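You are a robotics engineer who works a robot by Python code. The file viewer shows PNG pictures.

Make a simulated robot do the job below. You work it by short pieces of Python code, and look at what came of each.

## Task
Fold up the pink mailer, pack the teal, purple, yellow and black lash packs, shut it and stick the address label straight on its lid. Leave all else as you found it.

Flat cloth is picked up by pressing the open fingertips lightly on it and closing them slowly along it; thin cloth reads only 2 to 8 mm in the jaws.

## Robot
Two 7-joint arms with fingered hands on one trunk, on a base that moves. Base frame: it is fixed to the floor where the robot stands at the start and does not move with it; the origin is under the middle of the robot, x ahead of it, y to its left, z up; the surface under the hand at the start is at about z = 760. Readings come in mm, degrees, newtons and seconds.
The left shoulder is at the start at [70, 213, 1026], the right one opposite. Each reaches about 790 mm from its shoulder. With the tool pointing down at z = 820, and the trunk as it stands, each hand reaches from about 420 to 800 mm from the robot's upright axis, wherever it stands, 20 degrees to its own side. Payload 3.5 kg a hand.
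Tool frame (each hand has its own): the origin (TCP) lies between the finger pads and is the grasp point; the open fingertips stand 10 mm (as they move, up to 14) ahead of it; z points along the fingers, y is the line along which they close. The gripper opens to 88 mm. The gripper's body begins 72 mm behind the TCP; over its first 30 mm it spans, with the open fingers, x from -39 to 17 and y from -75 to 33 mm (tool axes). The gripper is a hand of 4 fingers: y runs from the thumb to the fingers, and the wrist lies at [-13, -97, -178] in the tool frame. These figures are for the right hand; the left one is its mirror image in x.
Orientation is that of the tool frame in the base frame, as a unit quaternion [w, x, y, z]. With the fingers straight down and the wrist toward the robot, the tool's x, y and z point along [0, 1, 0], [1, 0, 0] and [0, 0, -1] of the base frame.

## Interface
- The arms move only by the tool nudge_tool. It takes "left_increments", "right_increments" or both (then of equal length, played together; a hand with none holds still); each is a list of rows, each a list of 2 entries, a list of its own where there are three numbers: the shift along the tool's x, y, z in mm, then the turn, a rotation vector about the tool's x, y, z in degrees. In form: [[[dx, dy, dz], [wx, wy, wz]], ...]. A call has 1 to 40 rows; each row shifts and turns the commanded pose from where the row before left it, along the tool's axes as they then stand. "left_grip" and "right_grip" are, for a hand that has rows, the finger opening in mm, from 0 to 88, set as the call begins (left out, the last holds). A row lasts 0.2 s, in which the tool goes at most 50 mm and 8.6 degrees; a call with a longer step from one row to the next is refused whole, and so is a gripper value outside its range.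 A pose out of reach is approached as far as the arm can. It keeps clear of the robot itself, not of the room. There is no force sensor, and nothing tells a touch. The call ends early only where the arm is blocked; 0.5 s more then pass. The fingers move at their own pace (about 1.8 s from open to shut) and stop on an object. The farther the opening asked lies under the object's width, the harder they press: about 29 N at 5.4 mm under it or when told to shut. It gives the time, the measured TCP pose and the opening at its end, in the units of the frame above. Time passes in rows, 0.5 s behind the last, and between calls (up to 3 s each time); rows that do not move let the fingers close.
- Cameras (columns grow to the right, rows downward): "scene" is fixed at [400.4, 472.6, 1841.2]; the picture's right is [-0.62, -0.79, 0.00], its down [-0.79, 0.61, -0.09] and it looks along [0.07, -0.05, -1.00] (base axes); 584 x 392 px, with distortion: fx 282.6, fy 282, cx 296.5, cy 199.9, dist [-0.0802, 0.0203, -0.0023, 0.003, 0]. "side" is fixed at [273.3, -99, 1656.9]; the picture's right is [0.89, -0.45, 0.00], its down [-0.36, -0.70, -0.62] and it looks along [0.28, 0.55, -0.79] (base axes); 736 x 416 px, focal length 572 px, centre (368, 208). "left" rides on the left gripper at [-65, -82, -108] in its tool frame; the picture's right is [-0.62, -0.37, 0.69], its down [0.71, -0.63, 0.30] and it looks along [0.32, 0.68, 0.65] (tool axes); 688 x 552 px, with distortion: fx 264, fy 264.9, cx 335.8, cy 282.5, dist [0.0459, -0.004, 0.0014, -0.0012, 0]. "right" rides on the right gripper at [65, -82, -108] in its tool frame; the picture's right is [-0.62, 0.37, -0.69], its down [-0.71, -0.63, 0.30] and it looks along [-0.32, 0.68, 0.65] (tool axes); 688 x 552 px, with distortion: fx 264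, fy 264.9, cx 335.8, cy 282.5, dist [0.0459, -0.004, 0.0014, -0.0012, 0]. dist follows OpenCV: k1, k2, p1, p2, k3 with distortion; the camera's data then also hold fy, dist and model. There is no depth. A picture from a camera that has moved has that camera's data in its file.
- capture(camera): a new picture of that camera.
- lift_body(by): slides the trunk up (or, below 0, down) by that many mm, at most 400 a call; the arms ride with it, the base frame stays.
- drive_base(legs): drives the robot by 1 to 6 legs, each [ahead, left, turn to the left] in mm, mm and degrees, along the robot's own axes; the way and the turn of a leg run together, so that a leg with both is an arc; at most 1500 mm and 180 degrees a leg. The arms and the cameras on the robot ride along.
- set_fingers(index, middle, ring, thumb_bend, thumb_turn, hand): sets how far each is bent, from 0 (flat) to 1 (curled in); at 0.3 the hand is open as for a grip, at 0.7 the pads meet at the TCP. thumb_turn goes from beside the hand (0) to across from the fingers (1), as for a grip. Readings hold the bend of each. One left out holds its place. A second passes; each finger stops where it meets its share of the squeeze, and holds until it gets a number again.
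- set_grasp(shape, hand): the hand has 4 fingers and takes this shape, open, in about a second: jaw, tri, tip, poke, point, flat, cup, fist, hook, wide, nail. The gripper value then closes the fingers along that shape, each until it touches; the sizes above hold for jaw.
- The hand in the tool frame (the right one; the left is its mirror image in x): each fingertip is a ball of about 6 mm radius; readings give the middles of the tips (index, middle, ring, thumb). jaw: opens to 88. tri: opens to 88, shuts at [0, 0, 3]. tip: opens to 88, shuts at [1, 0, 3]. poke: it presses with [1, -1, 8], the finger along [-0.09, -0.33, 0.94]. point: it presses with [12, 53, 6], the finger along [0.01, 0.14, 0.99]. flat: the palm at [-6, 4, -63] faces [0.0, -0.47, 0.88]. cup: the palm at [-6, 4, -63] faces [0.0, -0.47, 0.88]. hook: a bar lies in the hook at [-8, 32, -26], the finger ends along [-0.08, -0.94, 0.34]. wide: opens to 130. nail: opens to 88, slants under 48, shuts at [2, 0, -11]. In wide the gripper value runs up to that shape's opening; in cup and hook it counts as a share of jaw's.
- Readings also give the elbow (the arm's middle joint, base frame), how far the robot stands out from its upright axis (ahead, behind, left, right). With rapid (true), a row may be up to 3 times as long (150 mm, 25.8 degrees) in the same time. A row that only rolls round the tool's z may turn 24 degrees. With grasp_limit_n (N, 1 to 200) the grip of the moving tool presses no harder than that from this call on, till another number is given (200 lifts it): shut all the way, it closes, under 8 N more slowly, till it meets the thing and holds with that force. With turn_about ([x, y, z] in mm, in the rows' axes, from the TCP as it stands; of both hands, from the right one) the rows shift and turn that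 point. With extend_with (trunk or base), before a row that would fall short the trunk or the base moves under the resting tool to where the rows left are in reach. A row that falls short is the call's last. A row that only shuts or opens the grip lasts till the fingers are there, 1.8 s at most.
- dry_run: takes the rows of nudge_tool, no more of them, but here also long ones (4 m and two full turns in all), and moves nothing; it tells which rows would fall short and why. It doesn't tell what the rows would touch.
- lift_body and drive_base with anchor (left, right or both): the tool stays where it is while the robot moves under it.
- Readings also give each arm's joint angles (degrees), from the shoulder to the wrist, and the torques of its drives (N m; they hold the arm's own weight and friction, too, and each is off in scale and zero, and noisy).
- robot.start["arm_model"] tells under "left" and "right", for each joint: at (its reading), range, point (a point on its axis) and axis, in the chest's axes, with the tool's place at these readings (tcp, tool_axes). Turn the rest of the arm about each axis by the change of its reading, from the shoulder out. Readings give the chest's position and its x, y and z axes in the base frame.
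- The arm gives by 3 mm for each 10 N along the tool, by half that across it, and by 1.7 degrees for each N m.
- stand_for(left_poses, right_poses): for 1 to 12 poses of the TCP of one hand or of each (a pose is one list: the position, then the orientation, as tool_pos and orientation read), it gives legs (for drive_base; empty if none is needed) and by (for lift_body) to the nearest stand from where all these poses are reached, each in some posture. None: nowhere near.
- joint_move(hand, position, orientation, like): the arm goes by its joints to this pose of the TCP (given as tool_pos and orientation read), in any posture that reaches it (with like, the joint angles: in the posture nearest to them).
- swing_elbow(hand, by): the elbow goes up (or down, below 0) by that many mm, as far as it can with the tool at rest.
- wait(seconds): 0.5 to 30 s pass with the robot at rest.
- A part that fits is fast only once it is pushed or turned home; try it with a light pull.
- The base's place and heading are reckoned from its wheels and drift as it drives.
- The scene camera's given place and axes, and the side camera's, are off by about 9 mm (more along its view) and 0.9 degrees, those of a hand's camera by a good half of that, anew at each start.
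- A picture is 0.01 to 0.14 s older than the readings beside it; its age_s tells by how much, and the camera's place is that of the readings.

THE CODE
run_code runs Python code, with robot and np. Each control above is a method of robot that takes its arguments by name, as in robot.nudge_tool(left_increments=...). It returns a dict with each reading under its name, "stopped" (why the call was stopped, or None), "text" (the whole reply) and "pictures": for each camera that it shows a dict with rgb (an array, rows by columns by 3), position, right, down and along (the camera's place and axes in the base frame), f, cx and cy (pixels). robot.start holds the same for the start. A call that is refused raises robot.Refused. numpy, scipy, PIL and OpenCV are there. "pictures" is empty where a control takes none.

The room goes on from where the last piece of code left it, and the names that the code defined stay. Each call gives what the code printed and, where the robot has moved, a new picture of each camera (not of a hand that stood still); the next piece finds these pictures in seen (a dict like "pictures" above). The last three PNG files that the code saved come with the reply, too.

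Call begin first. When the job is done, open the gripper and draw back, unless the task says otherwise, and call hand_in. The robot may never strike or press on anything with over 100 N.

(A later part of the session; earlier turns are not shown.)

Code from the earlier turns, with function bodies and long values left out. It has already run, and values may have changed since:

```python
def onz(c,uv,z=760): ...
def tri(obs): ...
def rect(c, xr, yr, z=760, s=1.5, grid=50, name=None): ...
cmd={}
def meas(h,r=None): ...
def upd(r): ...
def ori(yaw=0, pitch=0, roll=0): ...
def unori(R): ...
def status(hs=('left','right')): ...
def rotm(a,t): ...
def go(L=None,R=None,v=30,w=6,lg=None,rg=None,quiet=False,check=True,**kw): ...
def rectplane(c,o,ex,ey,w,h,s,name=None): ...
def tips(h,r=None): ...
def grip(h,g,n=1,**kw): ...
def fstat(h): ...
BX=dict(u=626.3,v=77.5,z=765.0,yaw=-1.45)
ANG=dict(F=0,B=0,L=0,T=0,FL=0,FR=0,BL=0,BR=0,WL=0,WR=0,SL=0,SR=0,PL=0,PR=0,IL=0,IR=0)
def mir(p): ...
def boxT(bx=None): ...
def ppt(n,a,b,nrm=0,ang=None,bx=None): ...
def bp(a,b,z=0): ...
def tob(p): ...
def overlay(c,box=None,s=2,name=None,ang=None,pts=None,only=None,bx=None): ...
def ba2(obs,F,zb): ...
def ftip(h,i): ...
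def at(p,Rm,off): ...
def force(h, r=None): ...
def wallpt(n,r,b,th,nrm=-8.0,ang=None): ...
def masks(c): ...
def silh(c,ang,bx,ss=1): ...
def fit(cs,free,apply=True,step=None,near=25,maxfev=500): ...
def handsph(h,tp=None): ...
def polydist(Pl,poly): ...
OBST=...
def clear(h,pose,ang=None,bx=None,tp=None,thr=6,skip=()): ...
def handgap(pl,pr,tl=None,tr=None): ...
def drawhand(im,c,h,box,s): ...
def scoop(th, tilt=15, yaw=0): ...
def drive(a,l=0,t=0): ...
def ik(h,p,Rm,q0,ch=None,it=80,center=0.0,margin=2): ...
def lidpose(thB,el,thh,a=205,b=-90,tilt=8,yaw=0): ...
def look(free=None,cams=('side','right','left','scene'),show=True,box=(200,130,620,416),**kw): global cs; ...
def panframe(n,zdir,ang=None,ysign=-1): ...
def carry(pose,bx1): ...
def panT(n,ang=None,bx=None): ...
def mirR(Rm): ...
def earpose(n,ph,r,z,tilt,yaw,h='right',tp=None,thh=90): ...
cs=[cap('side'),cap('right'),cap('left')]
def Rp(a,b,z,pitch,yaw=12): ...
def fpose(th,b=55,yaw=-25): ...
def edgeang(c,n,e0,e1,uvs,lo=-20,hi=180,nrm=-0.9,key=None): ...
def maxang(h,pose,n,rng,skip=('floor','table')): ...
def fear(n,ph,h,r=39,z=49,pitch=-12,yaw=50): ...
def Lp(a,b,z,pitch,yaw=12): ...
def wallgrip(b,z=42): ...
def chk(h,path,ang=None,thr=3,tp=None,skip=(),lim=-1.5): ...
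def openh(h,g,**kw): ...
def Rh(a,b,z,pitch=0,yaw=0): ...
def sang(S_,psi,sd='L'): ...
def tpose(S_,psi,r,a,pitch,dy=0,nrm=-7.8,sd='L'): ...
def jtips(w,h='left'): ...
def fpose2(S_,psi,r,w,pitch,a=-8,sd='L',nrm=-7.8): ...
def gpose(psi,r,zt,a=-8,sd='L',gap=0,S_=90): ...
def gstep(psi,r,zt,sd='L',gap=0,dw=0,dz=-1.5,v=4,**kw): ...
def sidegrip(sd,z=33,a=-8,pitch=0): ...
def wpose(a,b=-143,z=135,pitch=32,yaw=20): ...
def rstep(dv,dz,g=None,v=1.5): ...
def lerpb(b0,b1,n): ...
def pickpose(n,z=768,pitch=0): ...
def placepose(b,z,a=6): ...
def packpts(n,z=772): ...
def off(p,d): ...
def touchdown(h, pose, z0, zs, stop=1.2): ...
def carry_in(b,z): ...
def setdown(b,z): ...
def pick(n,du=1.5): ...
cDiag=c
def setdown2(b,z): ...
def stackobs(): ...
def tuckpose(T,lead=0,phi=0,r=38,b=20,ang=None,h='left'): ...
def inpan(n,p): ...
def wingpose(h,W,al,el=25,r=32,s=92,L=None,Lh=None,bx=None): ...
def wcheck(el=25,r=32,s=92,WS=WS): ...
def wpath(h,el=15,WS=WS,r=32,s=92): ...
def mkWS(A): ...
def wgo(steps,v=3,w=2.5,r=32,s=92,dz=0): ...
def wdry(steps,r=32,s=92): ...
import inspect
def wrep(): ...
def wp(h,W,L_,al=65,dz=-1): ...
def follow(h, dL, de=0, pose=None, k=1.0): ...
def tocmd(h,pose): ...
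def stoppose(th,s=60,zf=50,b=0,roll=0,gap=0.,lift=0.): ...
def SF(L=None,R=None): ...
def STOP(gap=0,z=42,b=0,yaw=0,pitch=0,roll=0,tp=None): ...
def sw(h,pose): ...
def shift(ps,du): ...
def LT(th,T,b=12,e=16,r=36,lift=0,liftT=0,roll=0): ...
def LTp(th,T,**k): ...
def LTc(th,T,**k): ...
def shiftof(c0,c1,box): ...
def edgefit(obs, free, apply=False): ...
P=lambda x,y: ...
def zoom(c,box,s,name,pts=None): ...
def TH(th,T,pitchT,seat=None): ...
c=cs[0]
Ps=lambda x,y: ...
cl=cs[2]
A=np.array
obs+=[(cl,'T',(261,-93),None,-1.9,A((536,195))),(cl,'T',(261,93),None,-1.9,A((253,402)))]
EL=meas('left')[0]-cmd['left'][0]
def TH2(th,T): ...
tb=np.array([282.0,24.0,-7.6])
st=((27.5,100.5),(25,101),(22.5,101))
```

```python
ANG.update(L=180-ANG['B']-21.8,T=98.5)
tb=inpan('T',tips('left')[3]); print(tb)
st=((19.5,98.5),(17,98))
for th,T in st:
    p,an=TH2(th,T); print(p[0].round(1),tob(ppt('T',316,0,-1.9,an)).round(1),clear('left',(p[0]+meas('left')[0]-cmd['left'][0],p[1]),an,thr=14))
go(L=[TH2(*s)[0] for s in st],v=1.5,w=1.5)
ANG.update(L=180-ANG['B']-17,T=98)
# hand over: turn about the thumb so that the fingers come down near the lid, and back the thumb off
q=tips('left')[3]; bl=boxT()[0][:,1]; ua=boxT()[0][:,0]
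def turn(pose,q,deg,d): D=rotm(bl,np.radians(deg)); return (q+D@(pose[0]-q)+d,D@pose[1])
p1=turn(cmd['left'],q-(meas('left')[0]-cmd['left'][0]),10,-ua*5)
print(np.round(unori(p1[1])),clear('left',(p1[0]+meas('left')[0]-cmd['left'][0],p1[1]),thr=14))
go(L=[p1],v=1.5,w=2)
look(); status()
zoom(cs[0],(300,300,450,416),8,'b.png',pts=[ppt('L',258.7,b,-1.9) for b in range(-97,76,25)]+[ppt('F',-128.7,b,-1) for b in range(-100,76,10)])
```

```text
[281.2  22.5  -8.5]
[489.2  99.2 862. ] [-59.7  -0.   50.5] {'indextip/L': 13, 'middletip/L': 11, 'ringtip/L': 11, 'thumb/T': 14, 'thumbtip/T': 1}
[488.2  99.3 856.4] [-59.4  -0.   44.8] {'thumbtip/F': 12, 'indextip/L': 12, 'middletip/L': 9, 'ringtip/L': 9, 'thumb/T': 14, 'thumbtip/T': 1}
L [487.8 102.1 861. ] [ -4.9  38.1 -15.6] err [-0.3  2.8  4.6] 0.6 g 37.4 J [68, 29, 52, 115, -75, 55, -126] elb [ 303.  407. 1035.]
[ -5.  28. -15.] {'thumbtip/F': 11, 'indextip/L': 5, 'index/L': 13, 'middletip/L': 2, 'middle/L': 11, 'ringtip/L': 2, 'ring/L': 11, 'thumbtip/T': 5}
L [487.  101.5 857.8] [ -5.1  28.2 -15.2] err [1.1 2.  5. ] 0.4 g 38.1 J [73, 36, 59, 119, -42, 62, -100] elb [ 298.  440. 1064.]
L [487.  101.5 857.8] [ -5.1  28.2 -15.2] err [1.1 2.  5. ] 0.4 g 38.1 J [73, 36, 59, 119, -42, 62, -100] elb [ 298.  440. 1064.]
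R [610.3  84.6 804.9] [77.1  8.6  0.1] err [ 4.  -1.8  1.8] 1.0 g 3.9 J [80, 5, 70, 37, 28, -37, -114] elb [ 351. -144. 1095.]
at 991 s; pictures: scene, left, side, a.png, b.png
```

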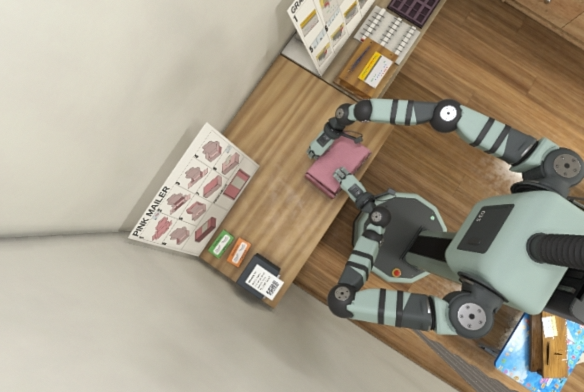

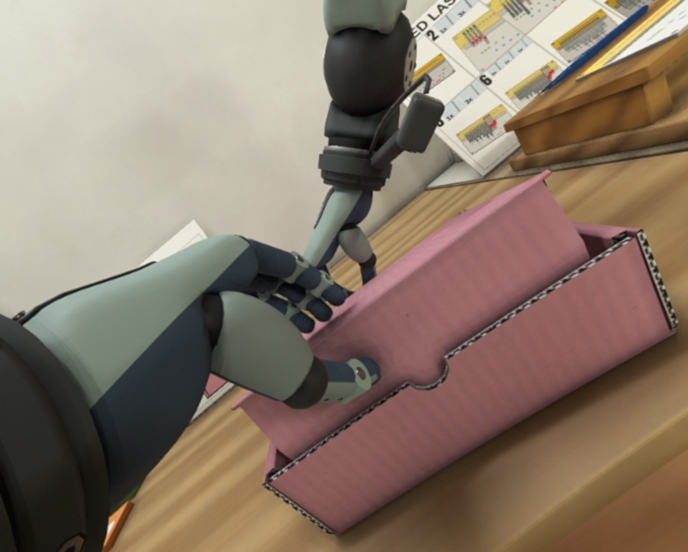

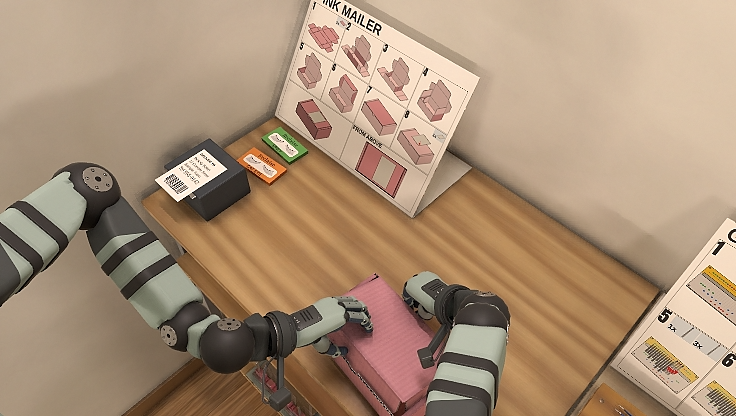

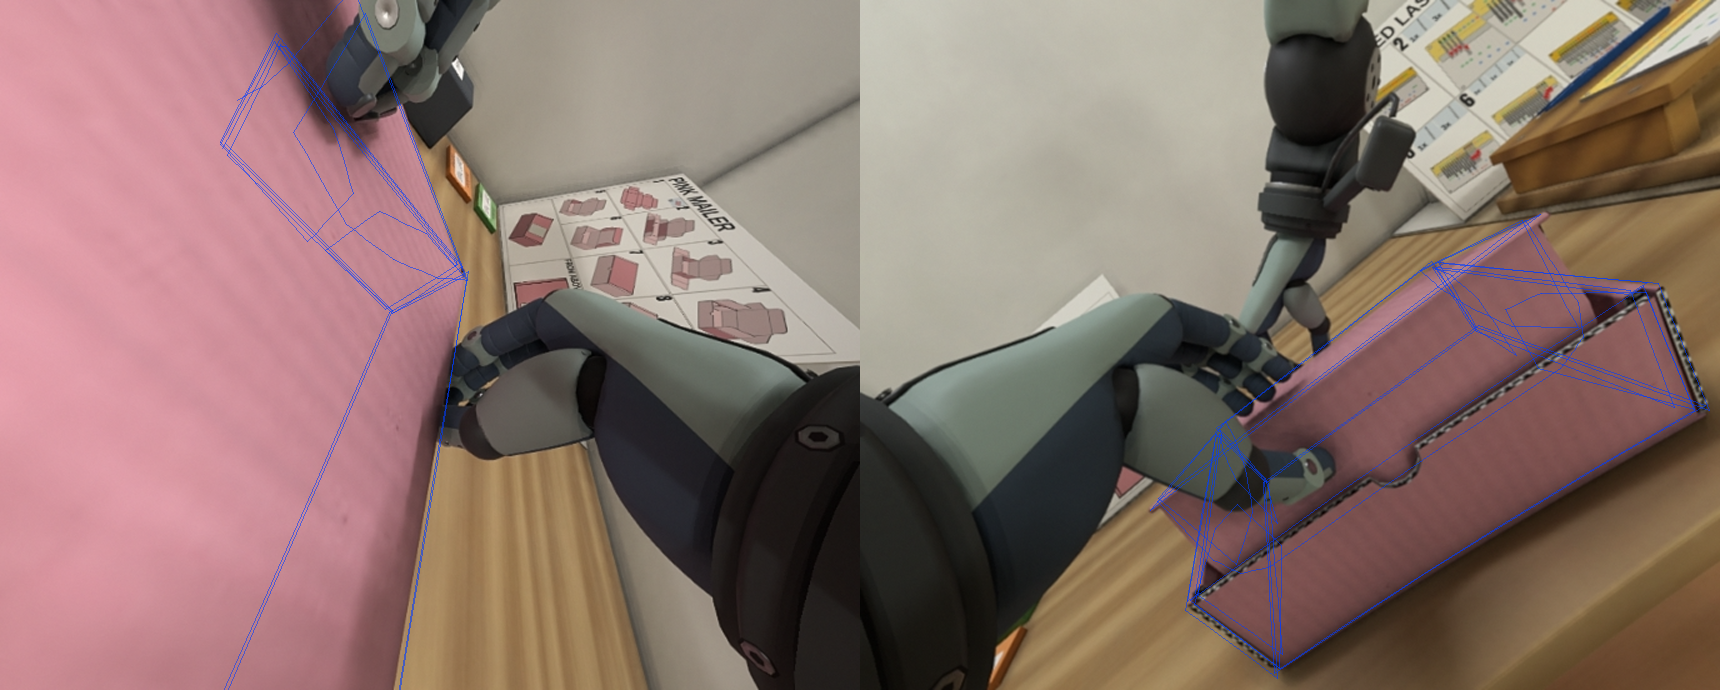

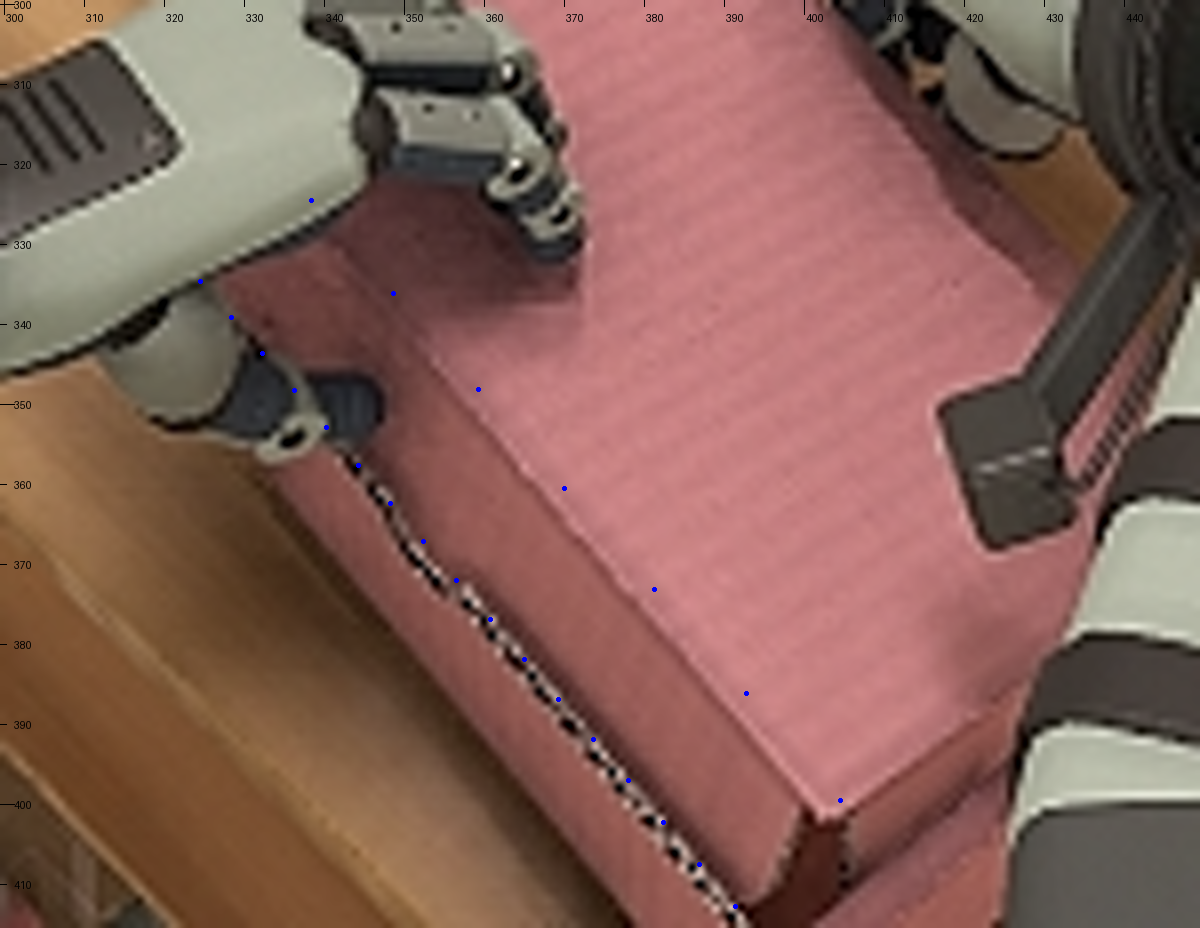

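```python
BX['u']-=1.2; ANG.update(B=84.5,L=180-84.5-16.3,T=93)
def LP(th,e=22,b=15,lift=0,pitch=14,g=60,roll=-6):
    an={'L':180-ANG['B']-th}; return at(ppt('L',258.7-e,b,-(7.9+lift),an),ori(BX['yaw']-6,pitch,roll),jtips(g)[1])
EL=meas('left')[0]-cmd['left'][0]
p=LP(16.3,lift=7,b=28); print(clear('left',p,tp=jtips(60),thr=15),handgap(p,meas('right'),jtips(60)))
print(clear('left',LP(0,b=28),{'L':95.5,'T':88},tp=jtips(60),thr=15),handgap(LP(0,b=28),meas('right'),jtips(60)))
go(L=[off(cmd['left'],-ua*4+[0,0,6])],v=3,quiet=True)
go(L=[off(p,-EL)],v=3,w=2.5,lg=60)
look(['L']); EL=meas('left')[0]-cmd['left'][0]
go(L=[off(LP(th,b=28),-EL) for th in (16,11,6)],v=2.5,w=2)
ANG.update(L=180-ANG['B']-6,T=89)
look(); status(); print(force('left'))
zoom(cs[0],(300,300,450,416),8,'b.png',pts=[ppt('L',258.7,b,-1.9) for b in range(-97,76,25)]+[ppt('F',-128.7,b,-1) for b in range(-100,76,10)])
```

```text
{'indextip/L': 8, 'middletip/L': 7, 'ringtip/L': 9} (72, 'index', 'cam')
{'indextip/L': 2, 'index/L': 11, 'middletip/L': 0, 'middle/L': 9, 'ringtip/L': 2, 'ring/L': 10, 'indextip/T': 15} (79, 'index', 'cam')
L [465.1 105.4 865. ] [-11.   13.7  -6.3] err [0.6 3.1 4.5] 0.4 g 62.2 J [56, 33, 112, 121, 62, 66, -48] elb [ 285.  420. 1013.]
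fit {'L': 78.3}
L [458.9 103.7 841.1] [-11.1  13.7  -6.1] err [0.9 1.8 5.3] 0.3 g 61.7 J [56, 36, 102, 121, 43, 67, -60] elb [ 276.  433. 1019.]
L [458.9 103.7 841.1] [-11.1  13.7  -6.1] err [0.9 1.8 5.3] 0.3 g 61.7 J [56, 36, 102, 121, 43, 67, -60] elb [ 276.  433. 1019.]
R [610.2  84.6 804.7] [77.1  8.7 -0. ] err [ 3.9 -1.9  1.6] 1.1 g 6.7 J [80, 5, 70, 36, 28, -37, -115] elb [ 351. -140. 1094.]
[13.65  1.31  3.18  0.94 -0.46 -0.15  0.02]
at 996 s; pictures: scene, left, side, a.png, b.png
```

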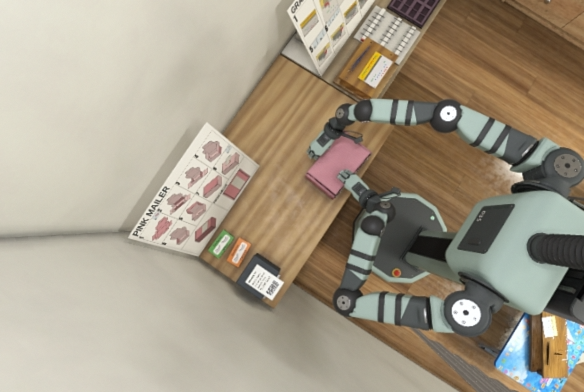

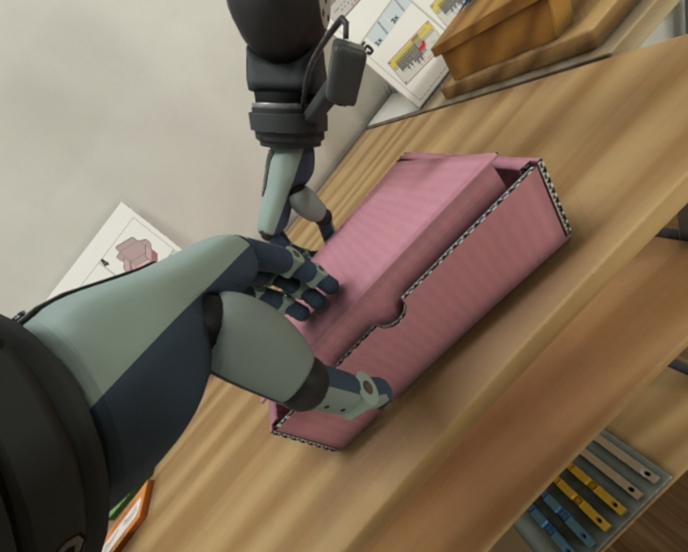

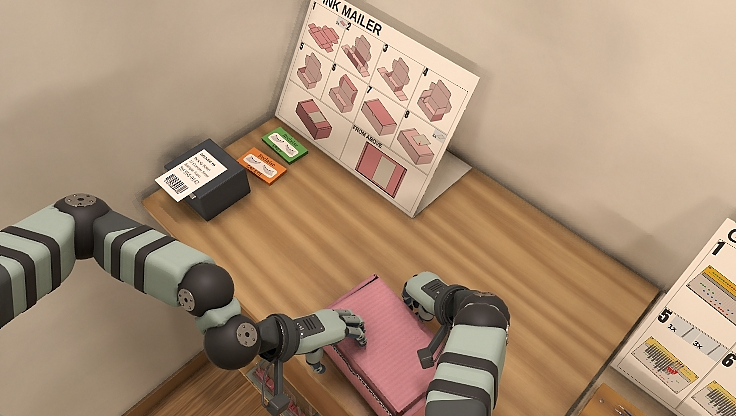

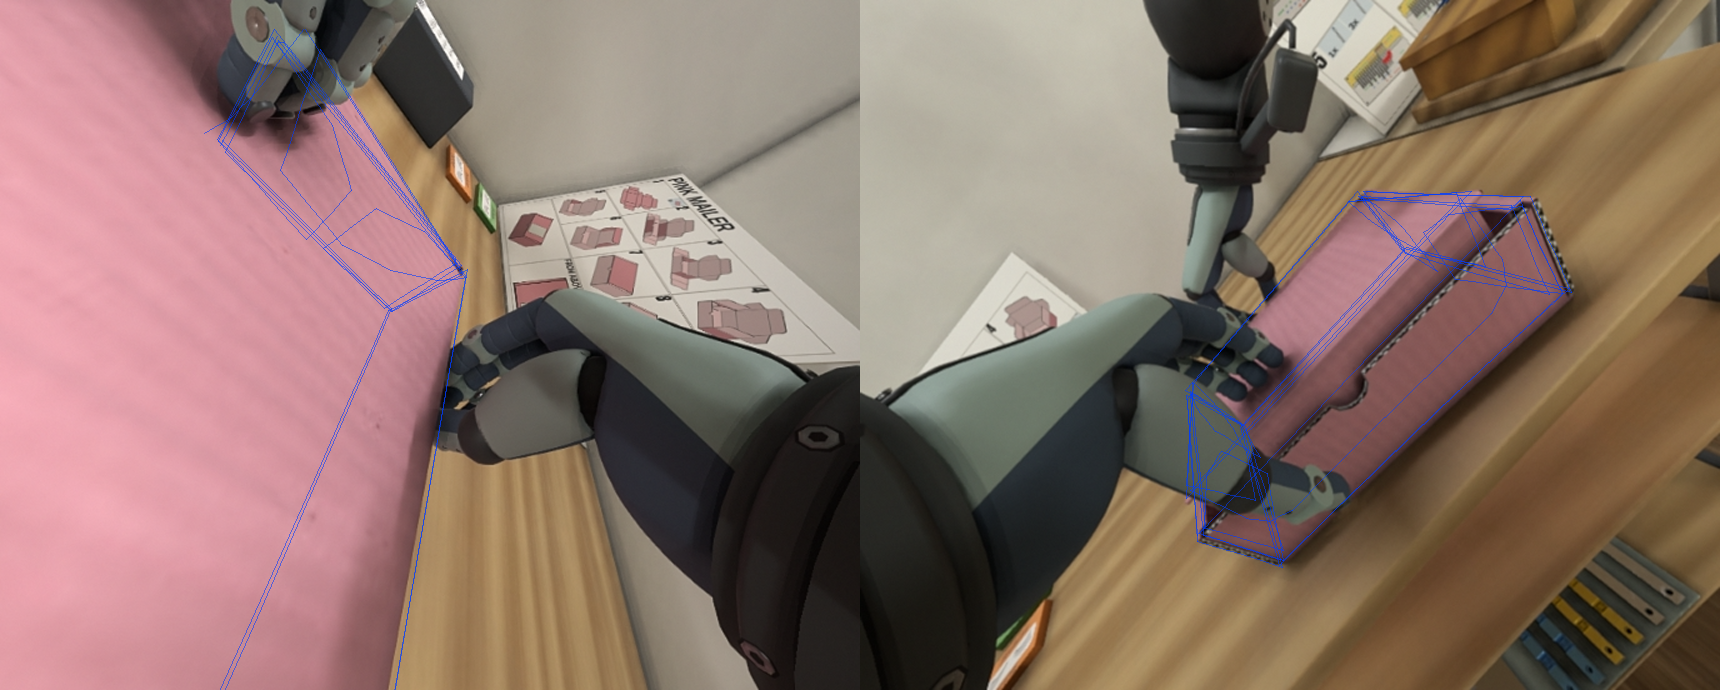

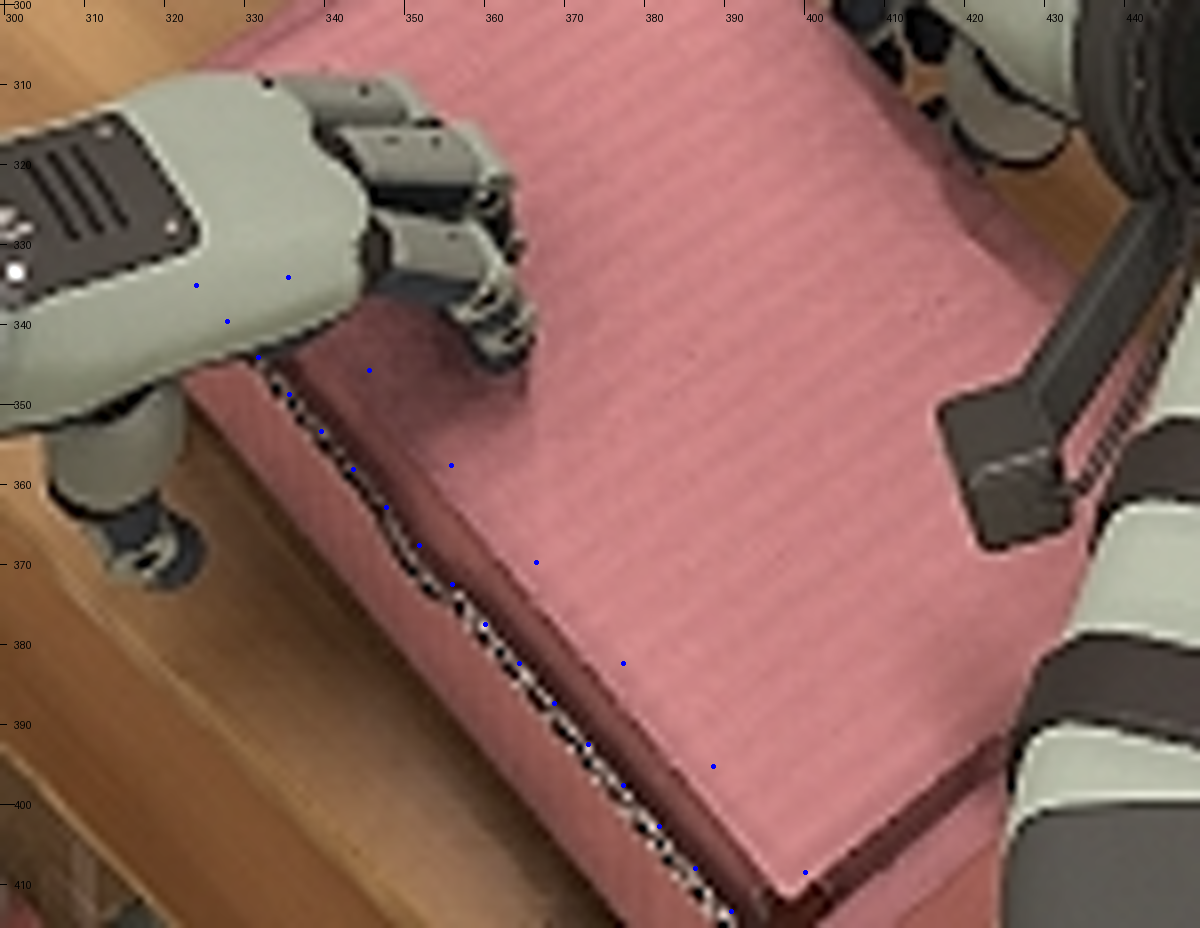

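```python
EL=meas('left')[0]-cmd['left'][0]
for th in (3.5,1.5,0):
    go(L=[off(LP(th,b=28),-EL)],v=1.5,quiet=True)
    print(th,(meas('left')[0]-cmd['left'][0]).round(1),force('left').round(1),[tob(t).round(1) for t in tips('left')[:3]])
ANG.update(B=88,L=92,T=89)
look()
zoom(cs[2],(230,100,640,500),3,'c.png')
```

```text
3.5 [-1.3  1.8  3.6] [14.   1.6  3.6  0.8 -0.5  0.1  0.1] [array([-37.2,  14.3,  77.6]), array([-35.7,  28.6,  75.8]), array([-35. ,  41.7,  77.5])]
1.5 [-0.1  2.3  4.6] [14.3  1.   3.6  1.1 -0.6 -0.1  0.1] [array([-36.4,  15.1,  74.9]), array([-35.3,  28.8,  72.6]), array([-34.2,  42.5,  74.7])]
0 [0.3 1.  5.1] [14.3  1.4  3.8  0.9 -0.6  0.   0. ] [array([-36.1,  13.7,  72.7]), array([-34.1,  27.2,  70.4]), array([-33.9,  41.1,  72.5])]
at 999 s; pictures: scene, left, side, a.png, b.png, c.png
```

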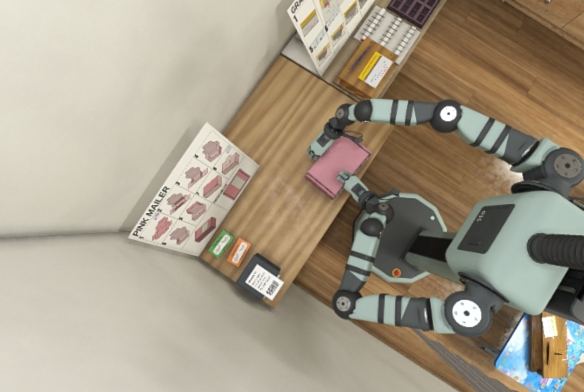

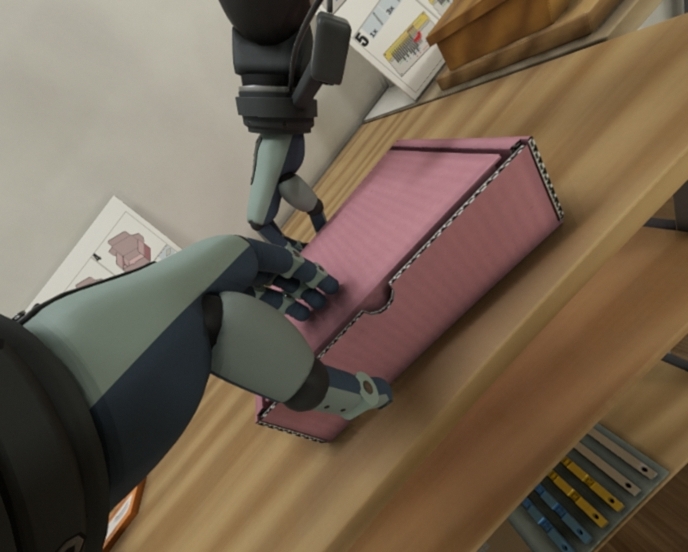

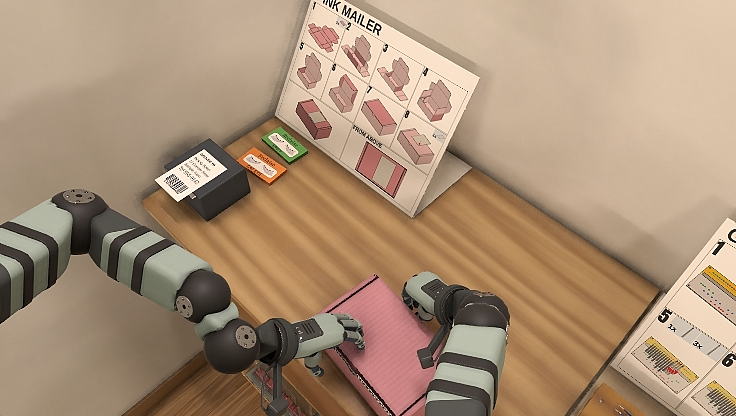

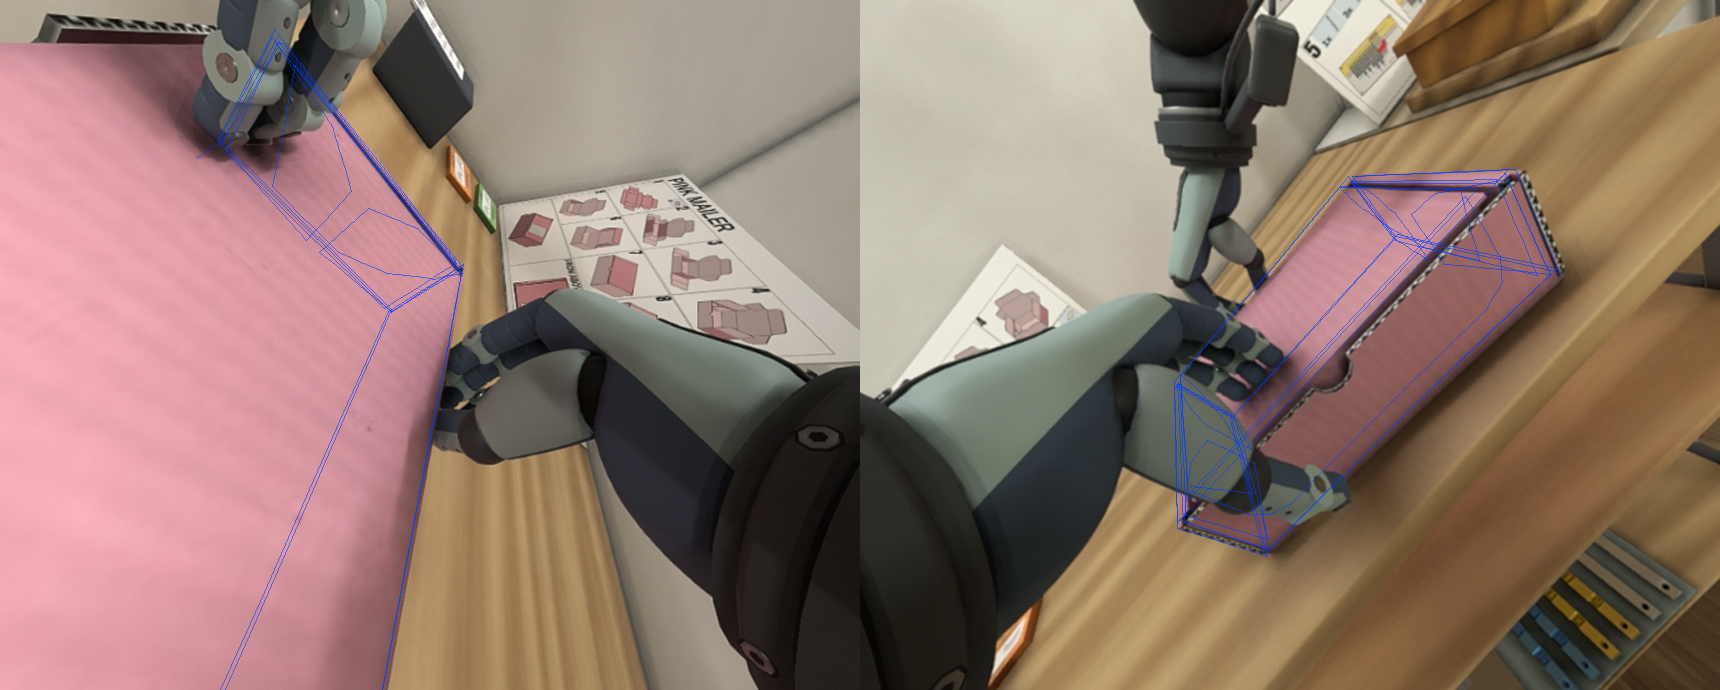

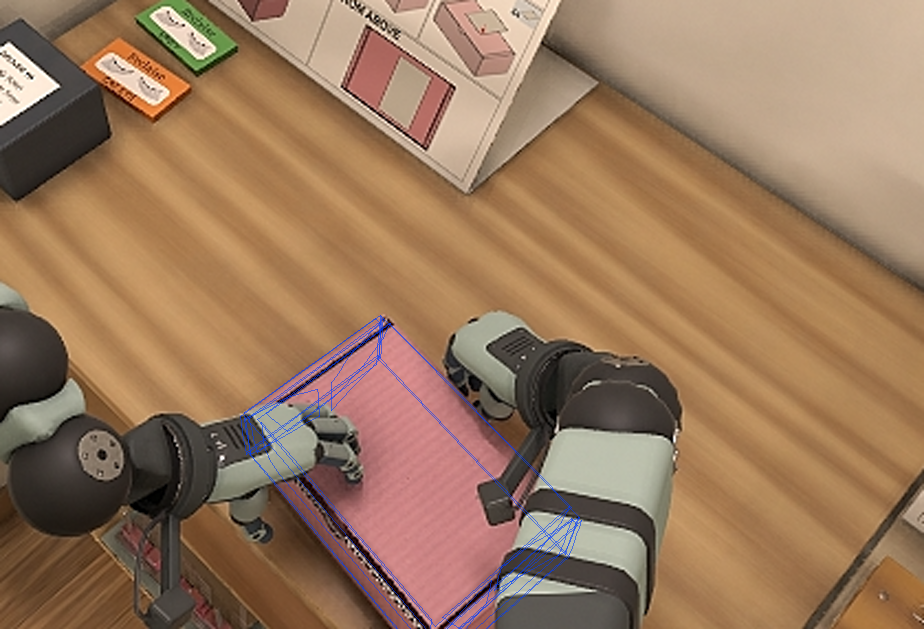

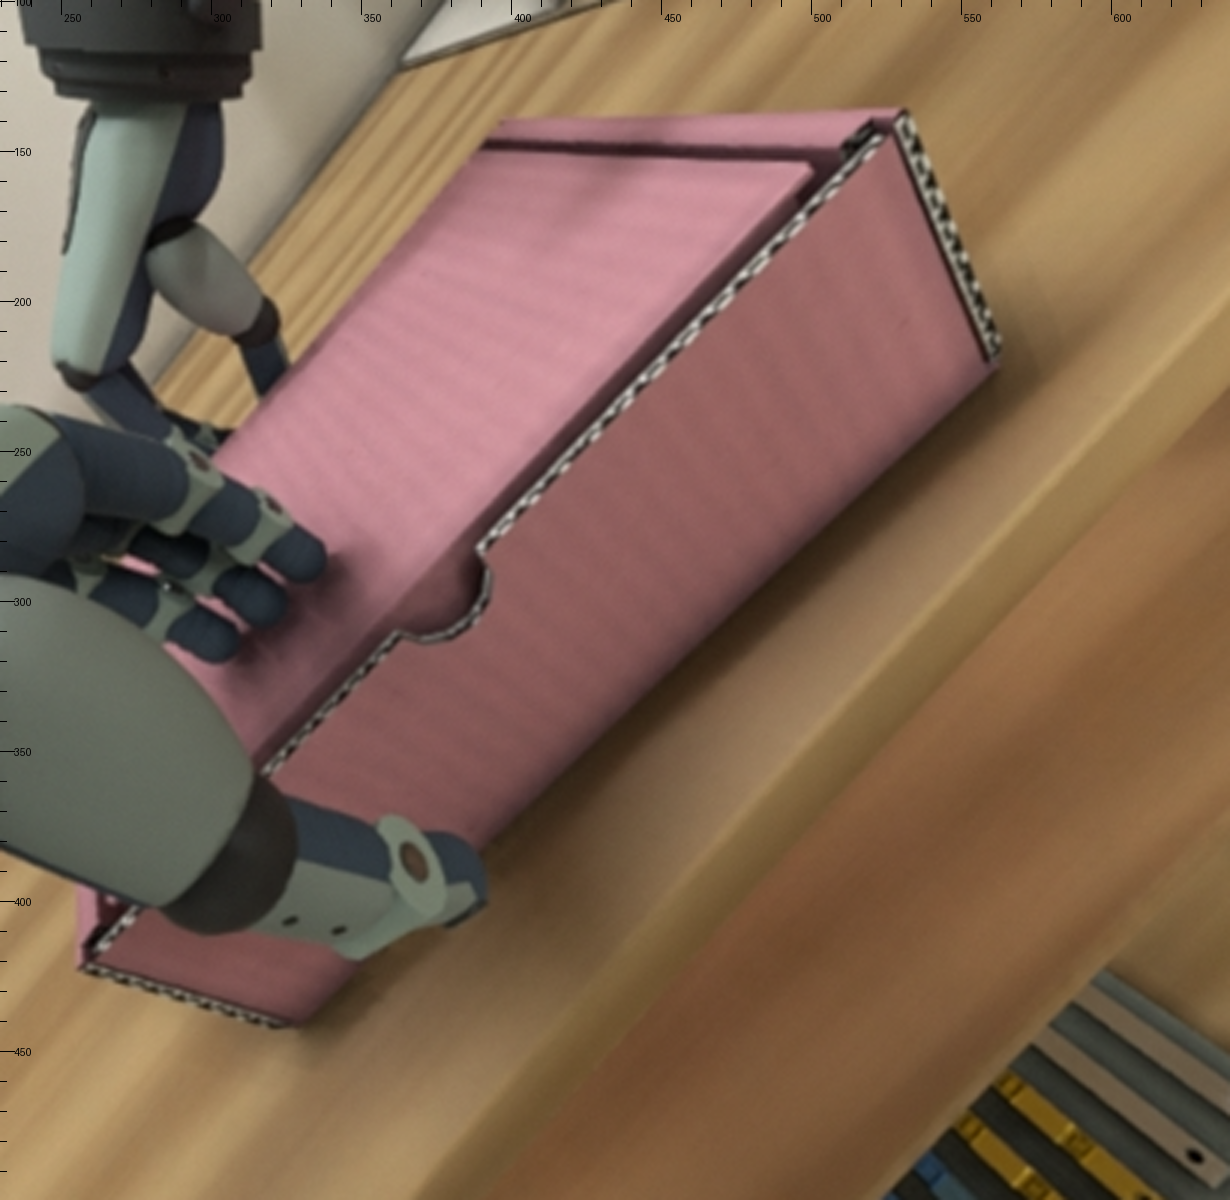

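```python
go(L=[off(cmd['left'],[-3,0,8]),off(cmd['left'],[-10,0,30])],R=[off(cmd['right'],ua*4),off(cmd['right'],ua*6+[0,0,25])],v=5)
upd(robot.wait(seconds=3))
look(['u','v','yaw','B','L'])
zoom(cs[2],(230,100,640,500),3,'c.png')
```

```text
L [446.2 105.5 859.4] [-11.1  13.7  -6.2] err [-0.3  2.3  5.3] 0.4 g 62.8 J [52, 33, 114, 124, 64, 69, -47] elb [ 276.  422. 1002.]
R [616.5  84.3 829.4] [77.1  8.7 -0. ] err [ 4.2 -1.6  1.3] 1.1 g 6.7 J [83, 6, 70, 38, 29, -38, -113] elb [ 357. -144. 1108.]
fit {'u': 524.6, 'v': 75.2, 'yaw': -5.4, 'B': 86.8, 'L': 95.3}
at 1005 s; pictures: scene, right, left, side, a.png, b.png, c.png
```

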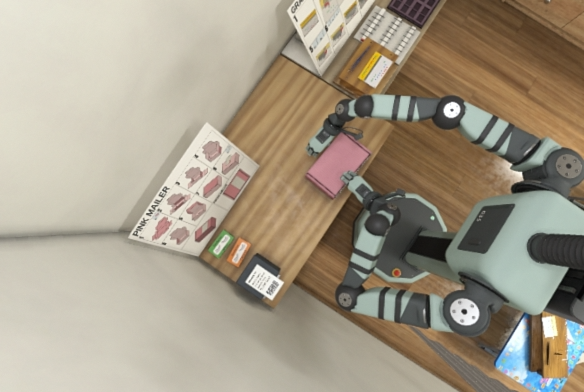

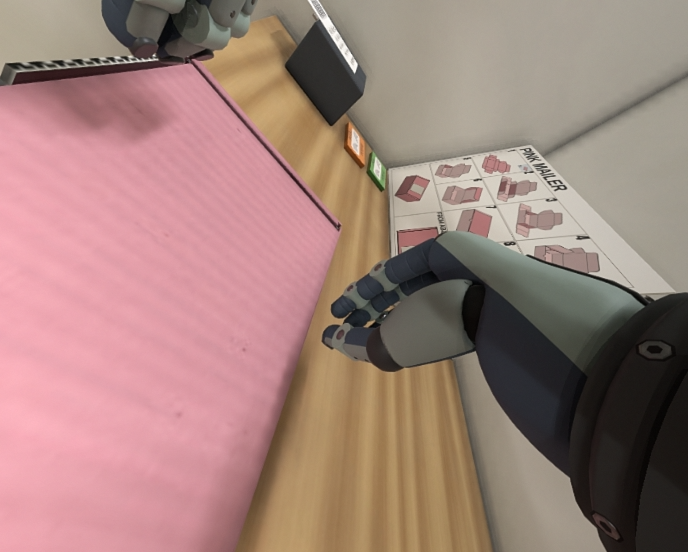

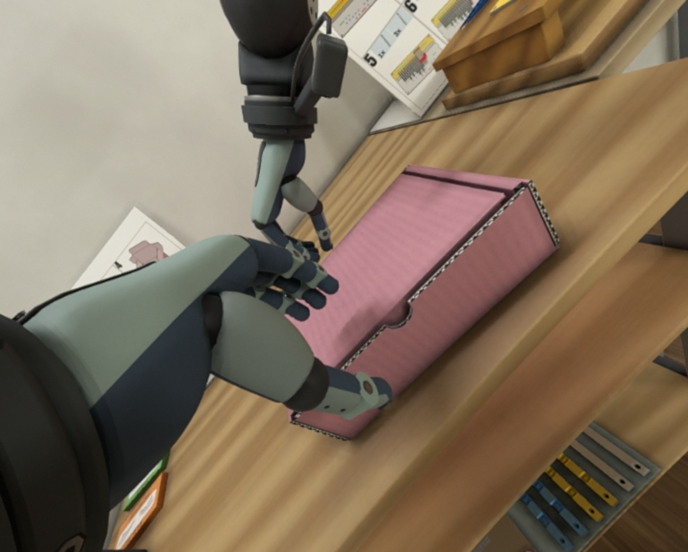

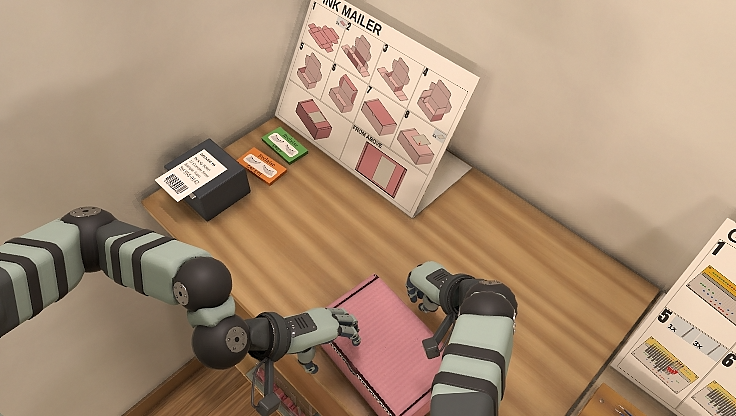

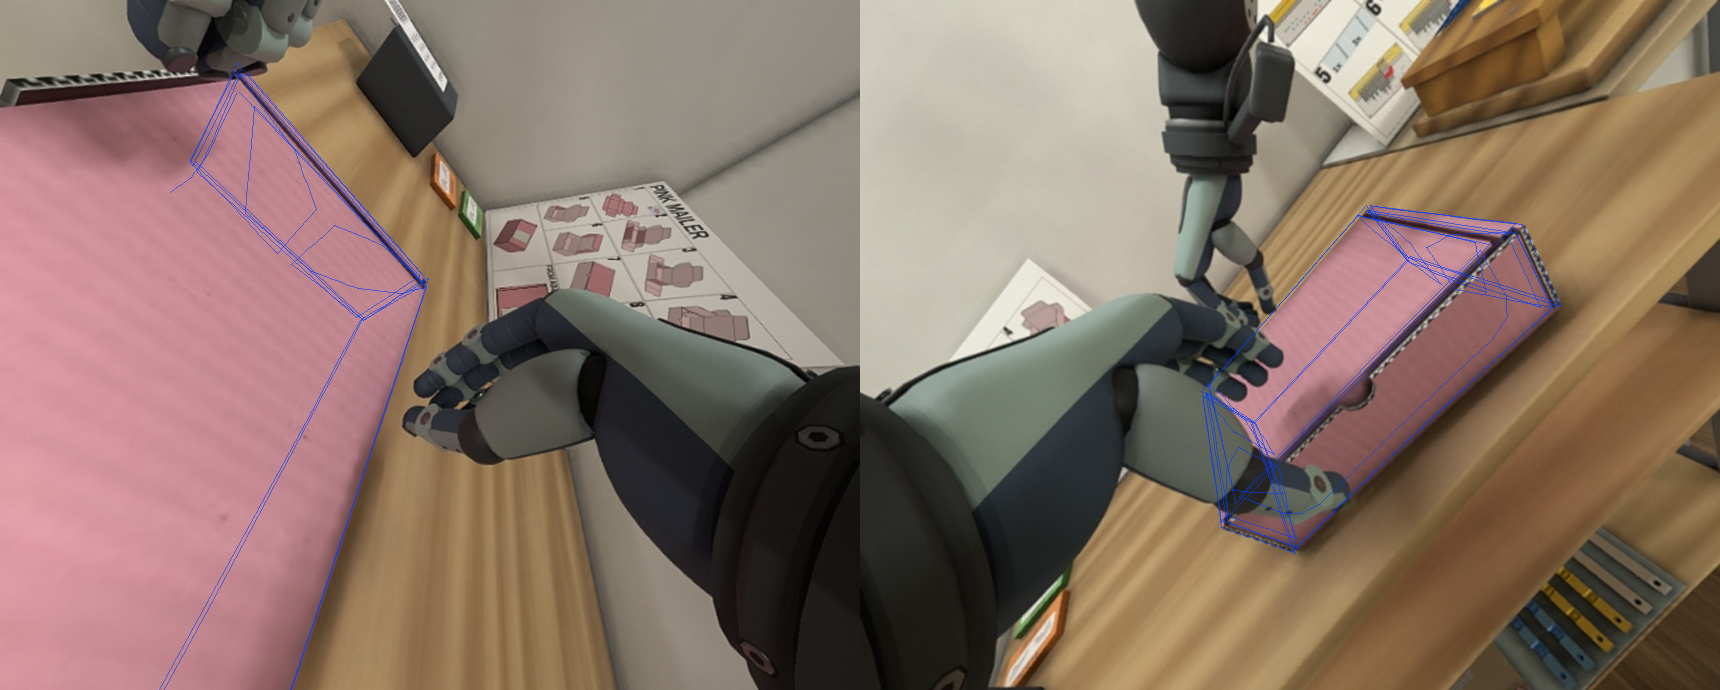

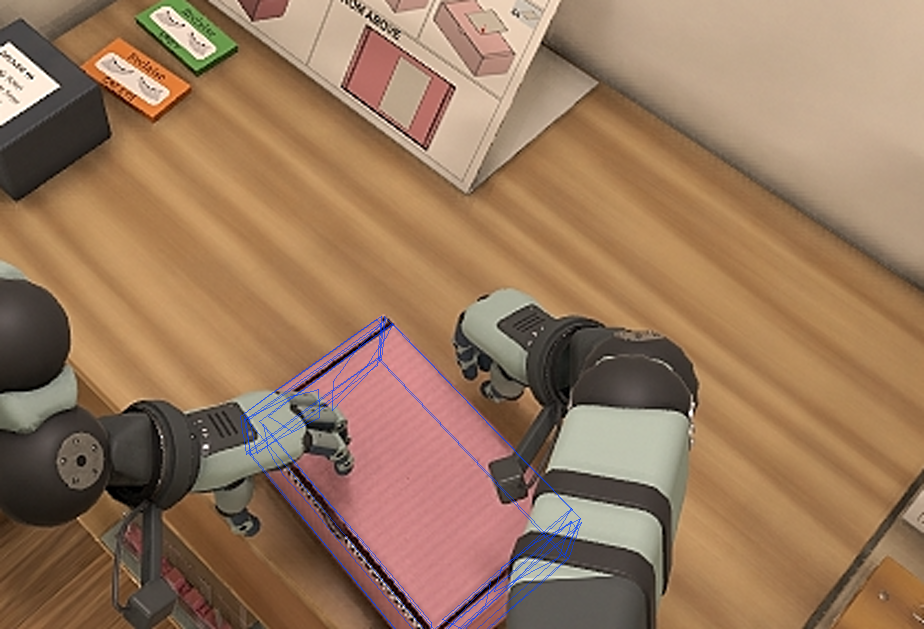

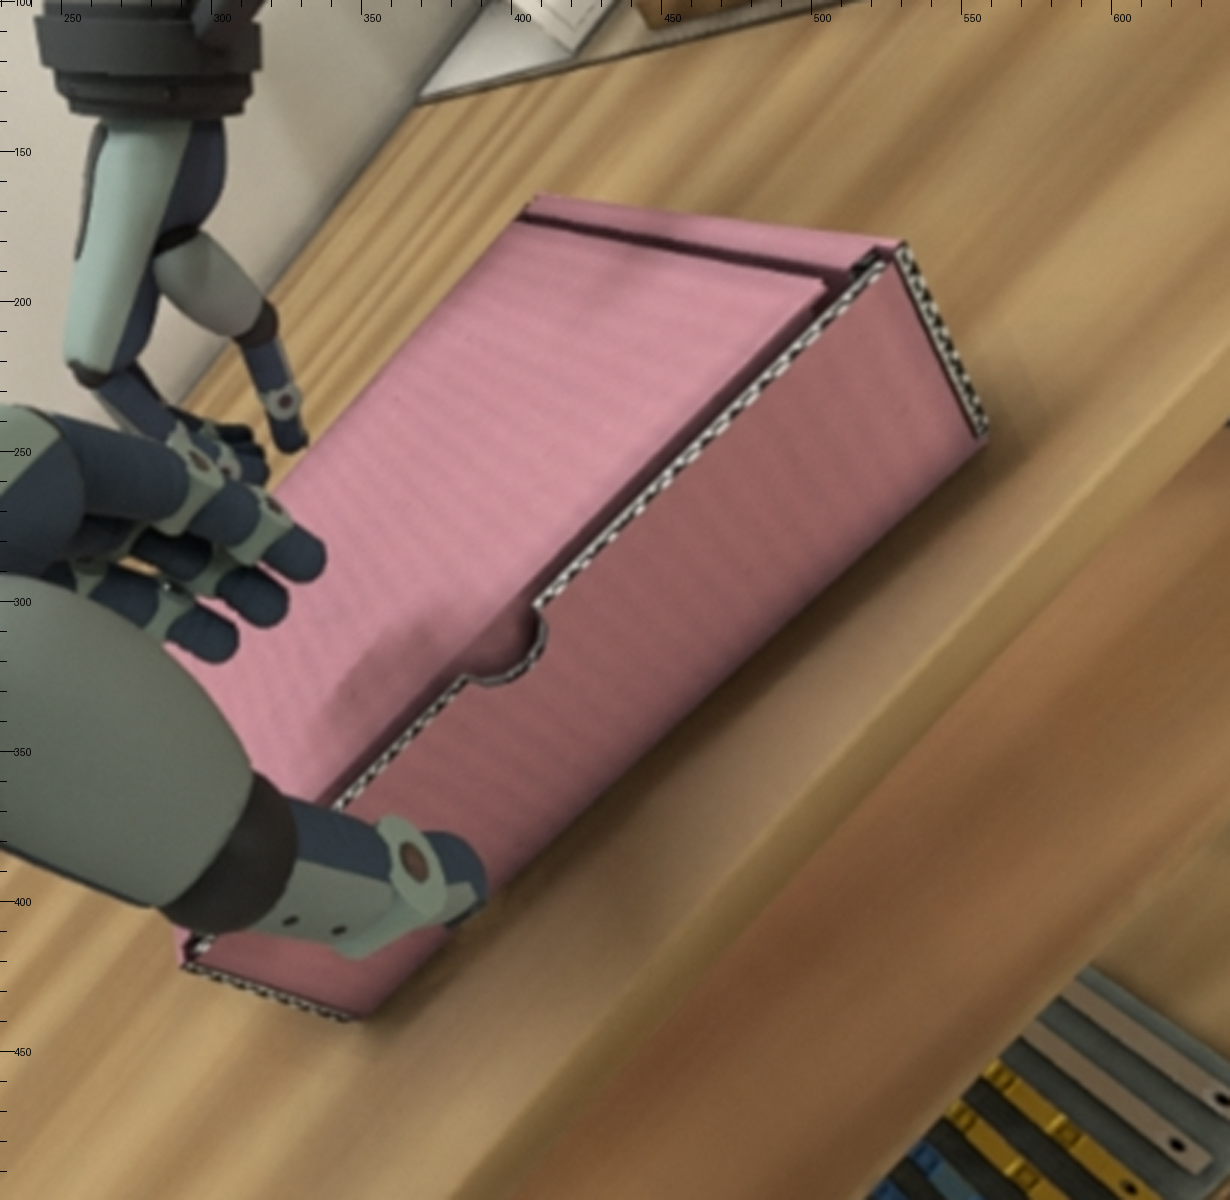

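```python
ANG.update(B=87.5,L=93,T=89)
go(L=[off(cmd['left'],[10,20,60]),(np.array([490,230,960.]),ori(-5,10,0))],R=[off(cmd['right'],[-15,-30,80]),(np.array([560,-90,970.]),ori(45,4,0)),(np.array([520,-120,990.]),ori(20,4,0))],v=25,w=6)
look(['u','v','yaw'],show=False)
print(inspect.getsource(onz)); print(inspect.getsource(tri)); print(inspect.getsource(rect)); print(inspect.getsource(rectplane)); print(OBST)
sc=cs[3]
for uv,z in (((275,307),761),((202,257),761),((295,283),0),((365,337),0),((435,392),0)): print(uv,onz(sc,np.array(uv,float),z).round())
zoom(cs[0],(135,115,275,235),9,'a.png'); zoom(sc,(215,235,305,315),12,'b.png')
print(type(cDiag))
```

```text
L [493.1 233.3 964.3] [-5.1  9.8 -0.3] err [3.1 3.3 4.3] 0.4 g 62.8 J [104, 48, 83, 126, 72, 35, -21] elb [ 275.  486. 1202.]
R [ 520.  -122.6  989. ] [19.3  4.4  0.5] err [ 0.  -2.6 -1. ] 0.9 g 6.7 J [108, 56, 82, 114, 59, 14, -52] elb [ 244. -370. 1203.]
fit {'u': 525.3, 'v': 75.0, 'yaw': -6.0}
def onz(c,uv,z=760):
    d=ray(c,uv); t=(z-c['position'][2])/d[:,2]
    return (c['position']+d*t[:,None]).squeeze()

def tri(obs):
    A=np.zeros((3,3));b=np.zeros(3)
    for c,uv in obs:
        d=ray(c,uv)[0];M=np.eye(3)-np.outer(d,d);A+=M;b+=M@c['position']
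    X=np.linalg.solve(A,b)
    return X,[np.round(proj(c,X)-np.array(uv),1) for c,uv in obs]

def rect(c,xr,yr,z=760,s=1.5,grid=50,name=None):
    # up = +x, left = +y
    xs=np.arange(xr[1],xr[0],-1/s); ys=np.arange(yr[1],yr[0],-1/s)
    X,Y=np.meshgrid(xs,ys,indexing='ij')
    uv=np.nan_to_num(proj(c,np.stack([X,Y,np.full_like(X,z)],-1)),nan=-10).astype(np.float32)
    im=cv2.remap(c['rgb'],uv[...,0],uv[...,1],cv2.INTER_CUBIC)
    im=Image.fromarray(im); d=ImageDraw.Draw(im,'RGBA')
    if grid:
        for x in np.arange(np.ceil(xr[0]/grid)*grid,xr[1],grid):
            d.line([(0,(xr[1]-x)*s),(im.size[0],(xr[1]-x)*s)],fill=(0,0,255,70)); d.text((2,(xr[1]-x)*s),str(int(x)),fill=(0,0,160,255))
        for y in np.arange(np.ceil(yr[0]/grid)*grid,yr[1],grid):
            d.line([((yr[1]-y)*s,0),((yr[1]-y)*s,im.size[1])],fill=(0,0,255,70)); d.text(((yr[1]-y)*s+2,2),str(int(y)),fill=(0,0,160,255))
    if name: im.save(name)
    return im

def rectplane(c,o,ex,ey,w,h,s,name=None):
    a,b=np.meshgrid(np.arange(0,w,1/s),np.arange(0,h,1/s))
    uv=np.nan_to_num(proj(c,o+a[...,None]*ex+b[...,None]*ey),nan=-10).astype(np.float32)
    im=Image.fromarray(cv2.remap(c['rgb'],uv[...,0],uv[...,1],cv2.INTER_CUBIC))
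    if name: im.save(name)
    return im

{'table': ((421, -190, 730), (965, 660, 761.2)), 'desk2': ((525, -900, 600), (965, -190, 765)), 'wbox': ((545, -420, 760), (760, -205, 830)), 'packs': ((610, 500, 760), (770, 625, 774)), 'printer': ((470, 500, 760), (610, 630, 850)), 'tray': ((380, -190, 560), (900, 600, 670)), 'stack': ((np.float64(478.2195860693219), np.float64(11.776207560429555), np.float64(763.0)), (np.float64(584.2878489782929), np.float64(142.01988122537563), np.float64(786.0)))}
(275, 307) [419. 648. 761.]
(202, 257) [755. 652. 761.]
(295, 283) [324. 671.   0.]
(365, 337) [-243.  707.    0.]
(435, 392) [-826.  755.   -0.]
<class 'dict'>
at 1010 s; pictures: scene, right, left, side, a.png, b.png
```

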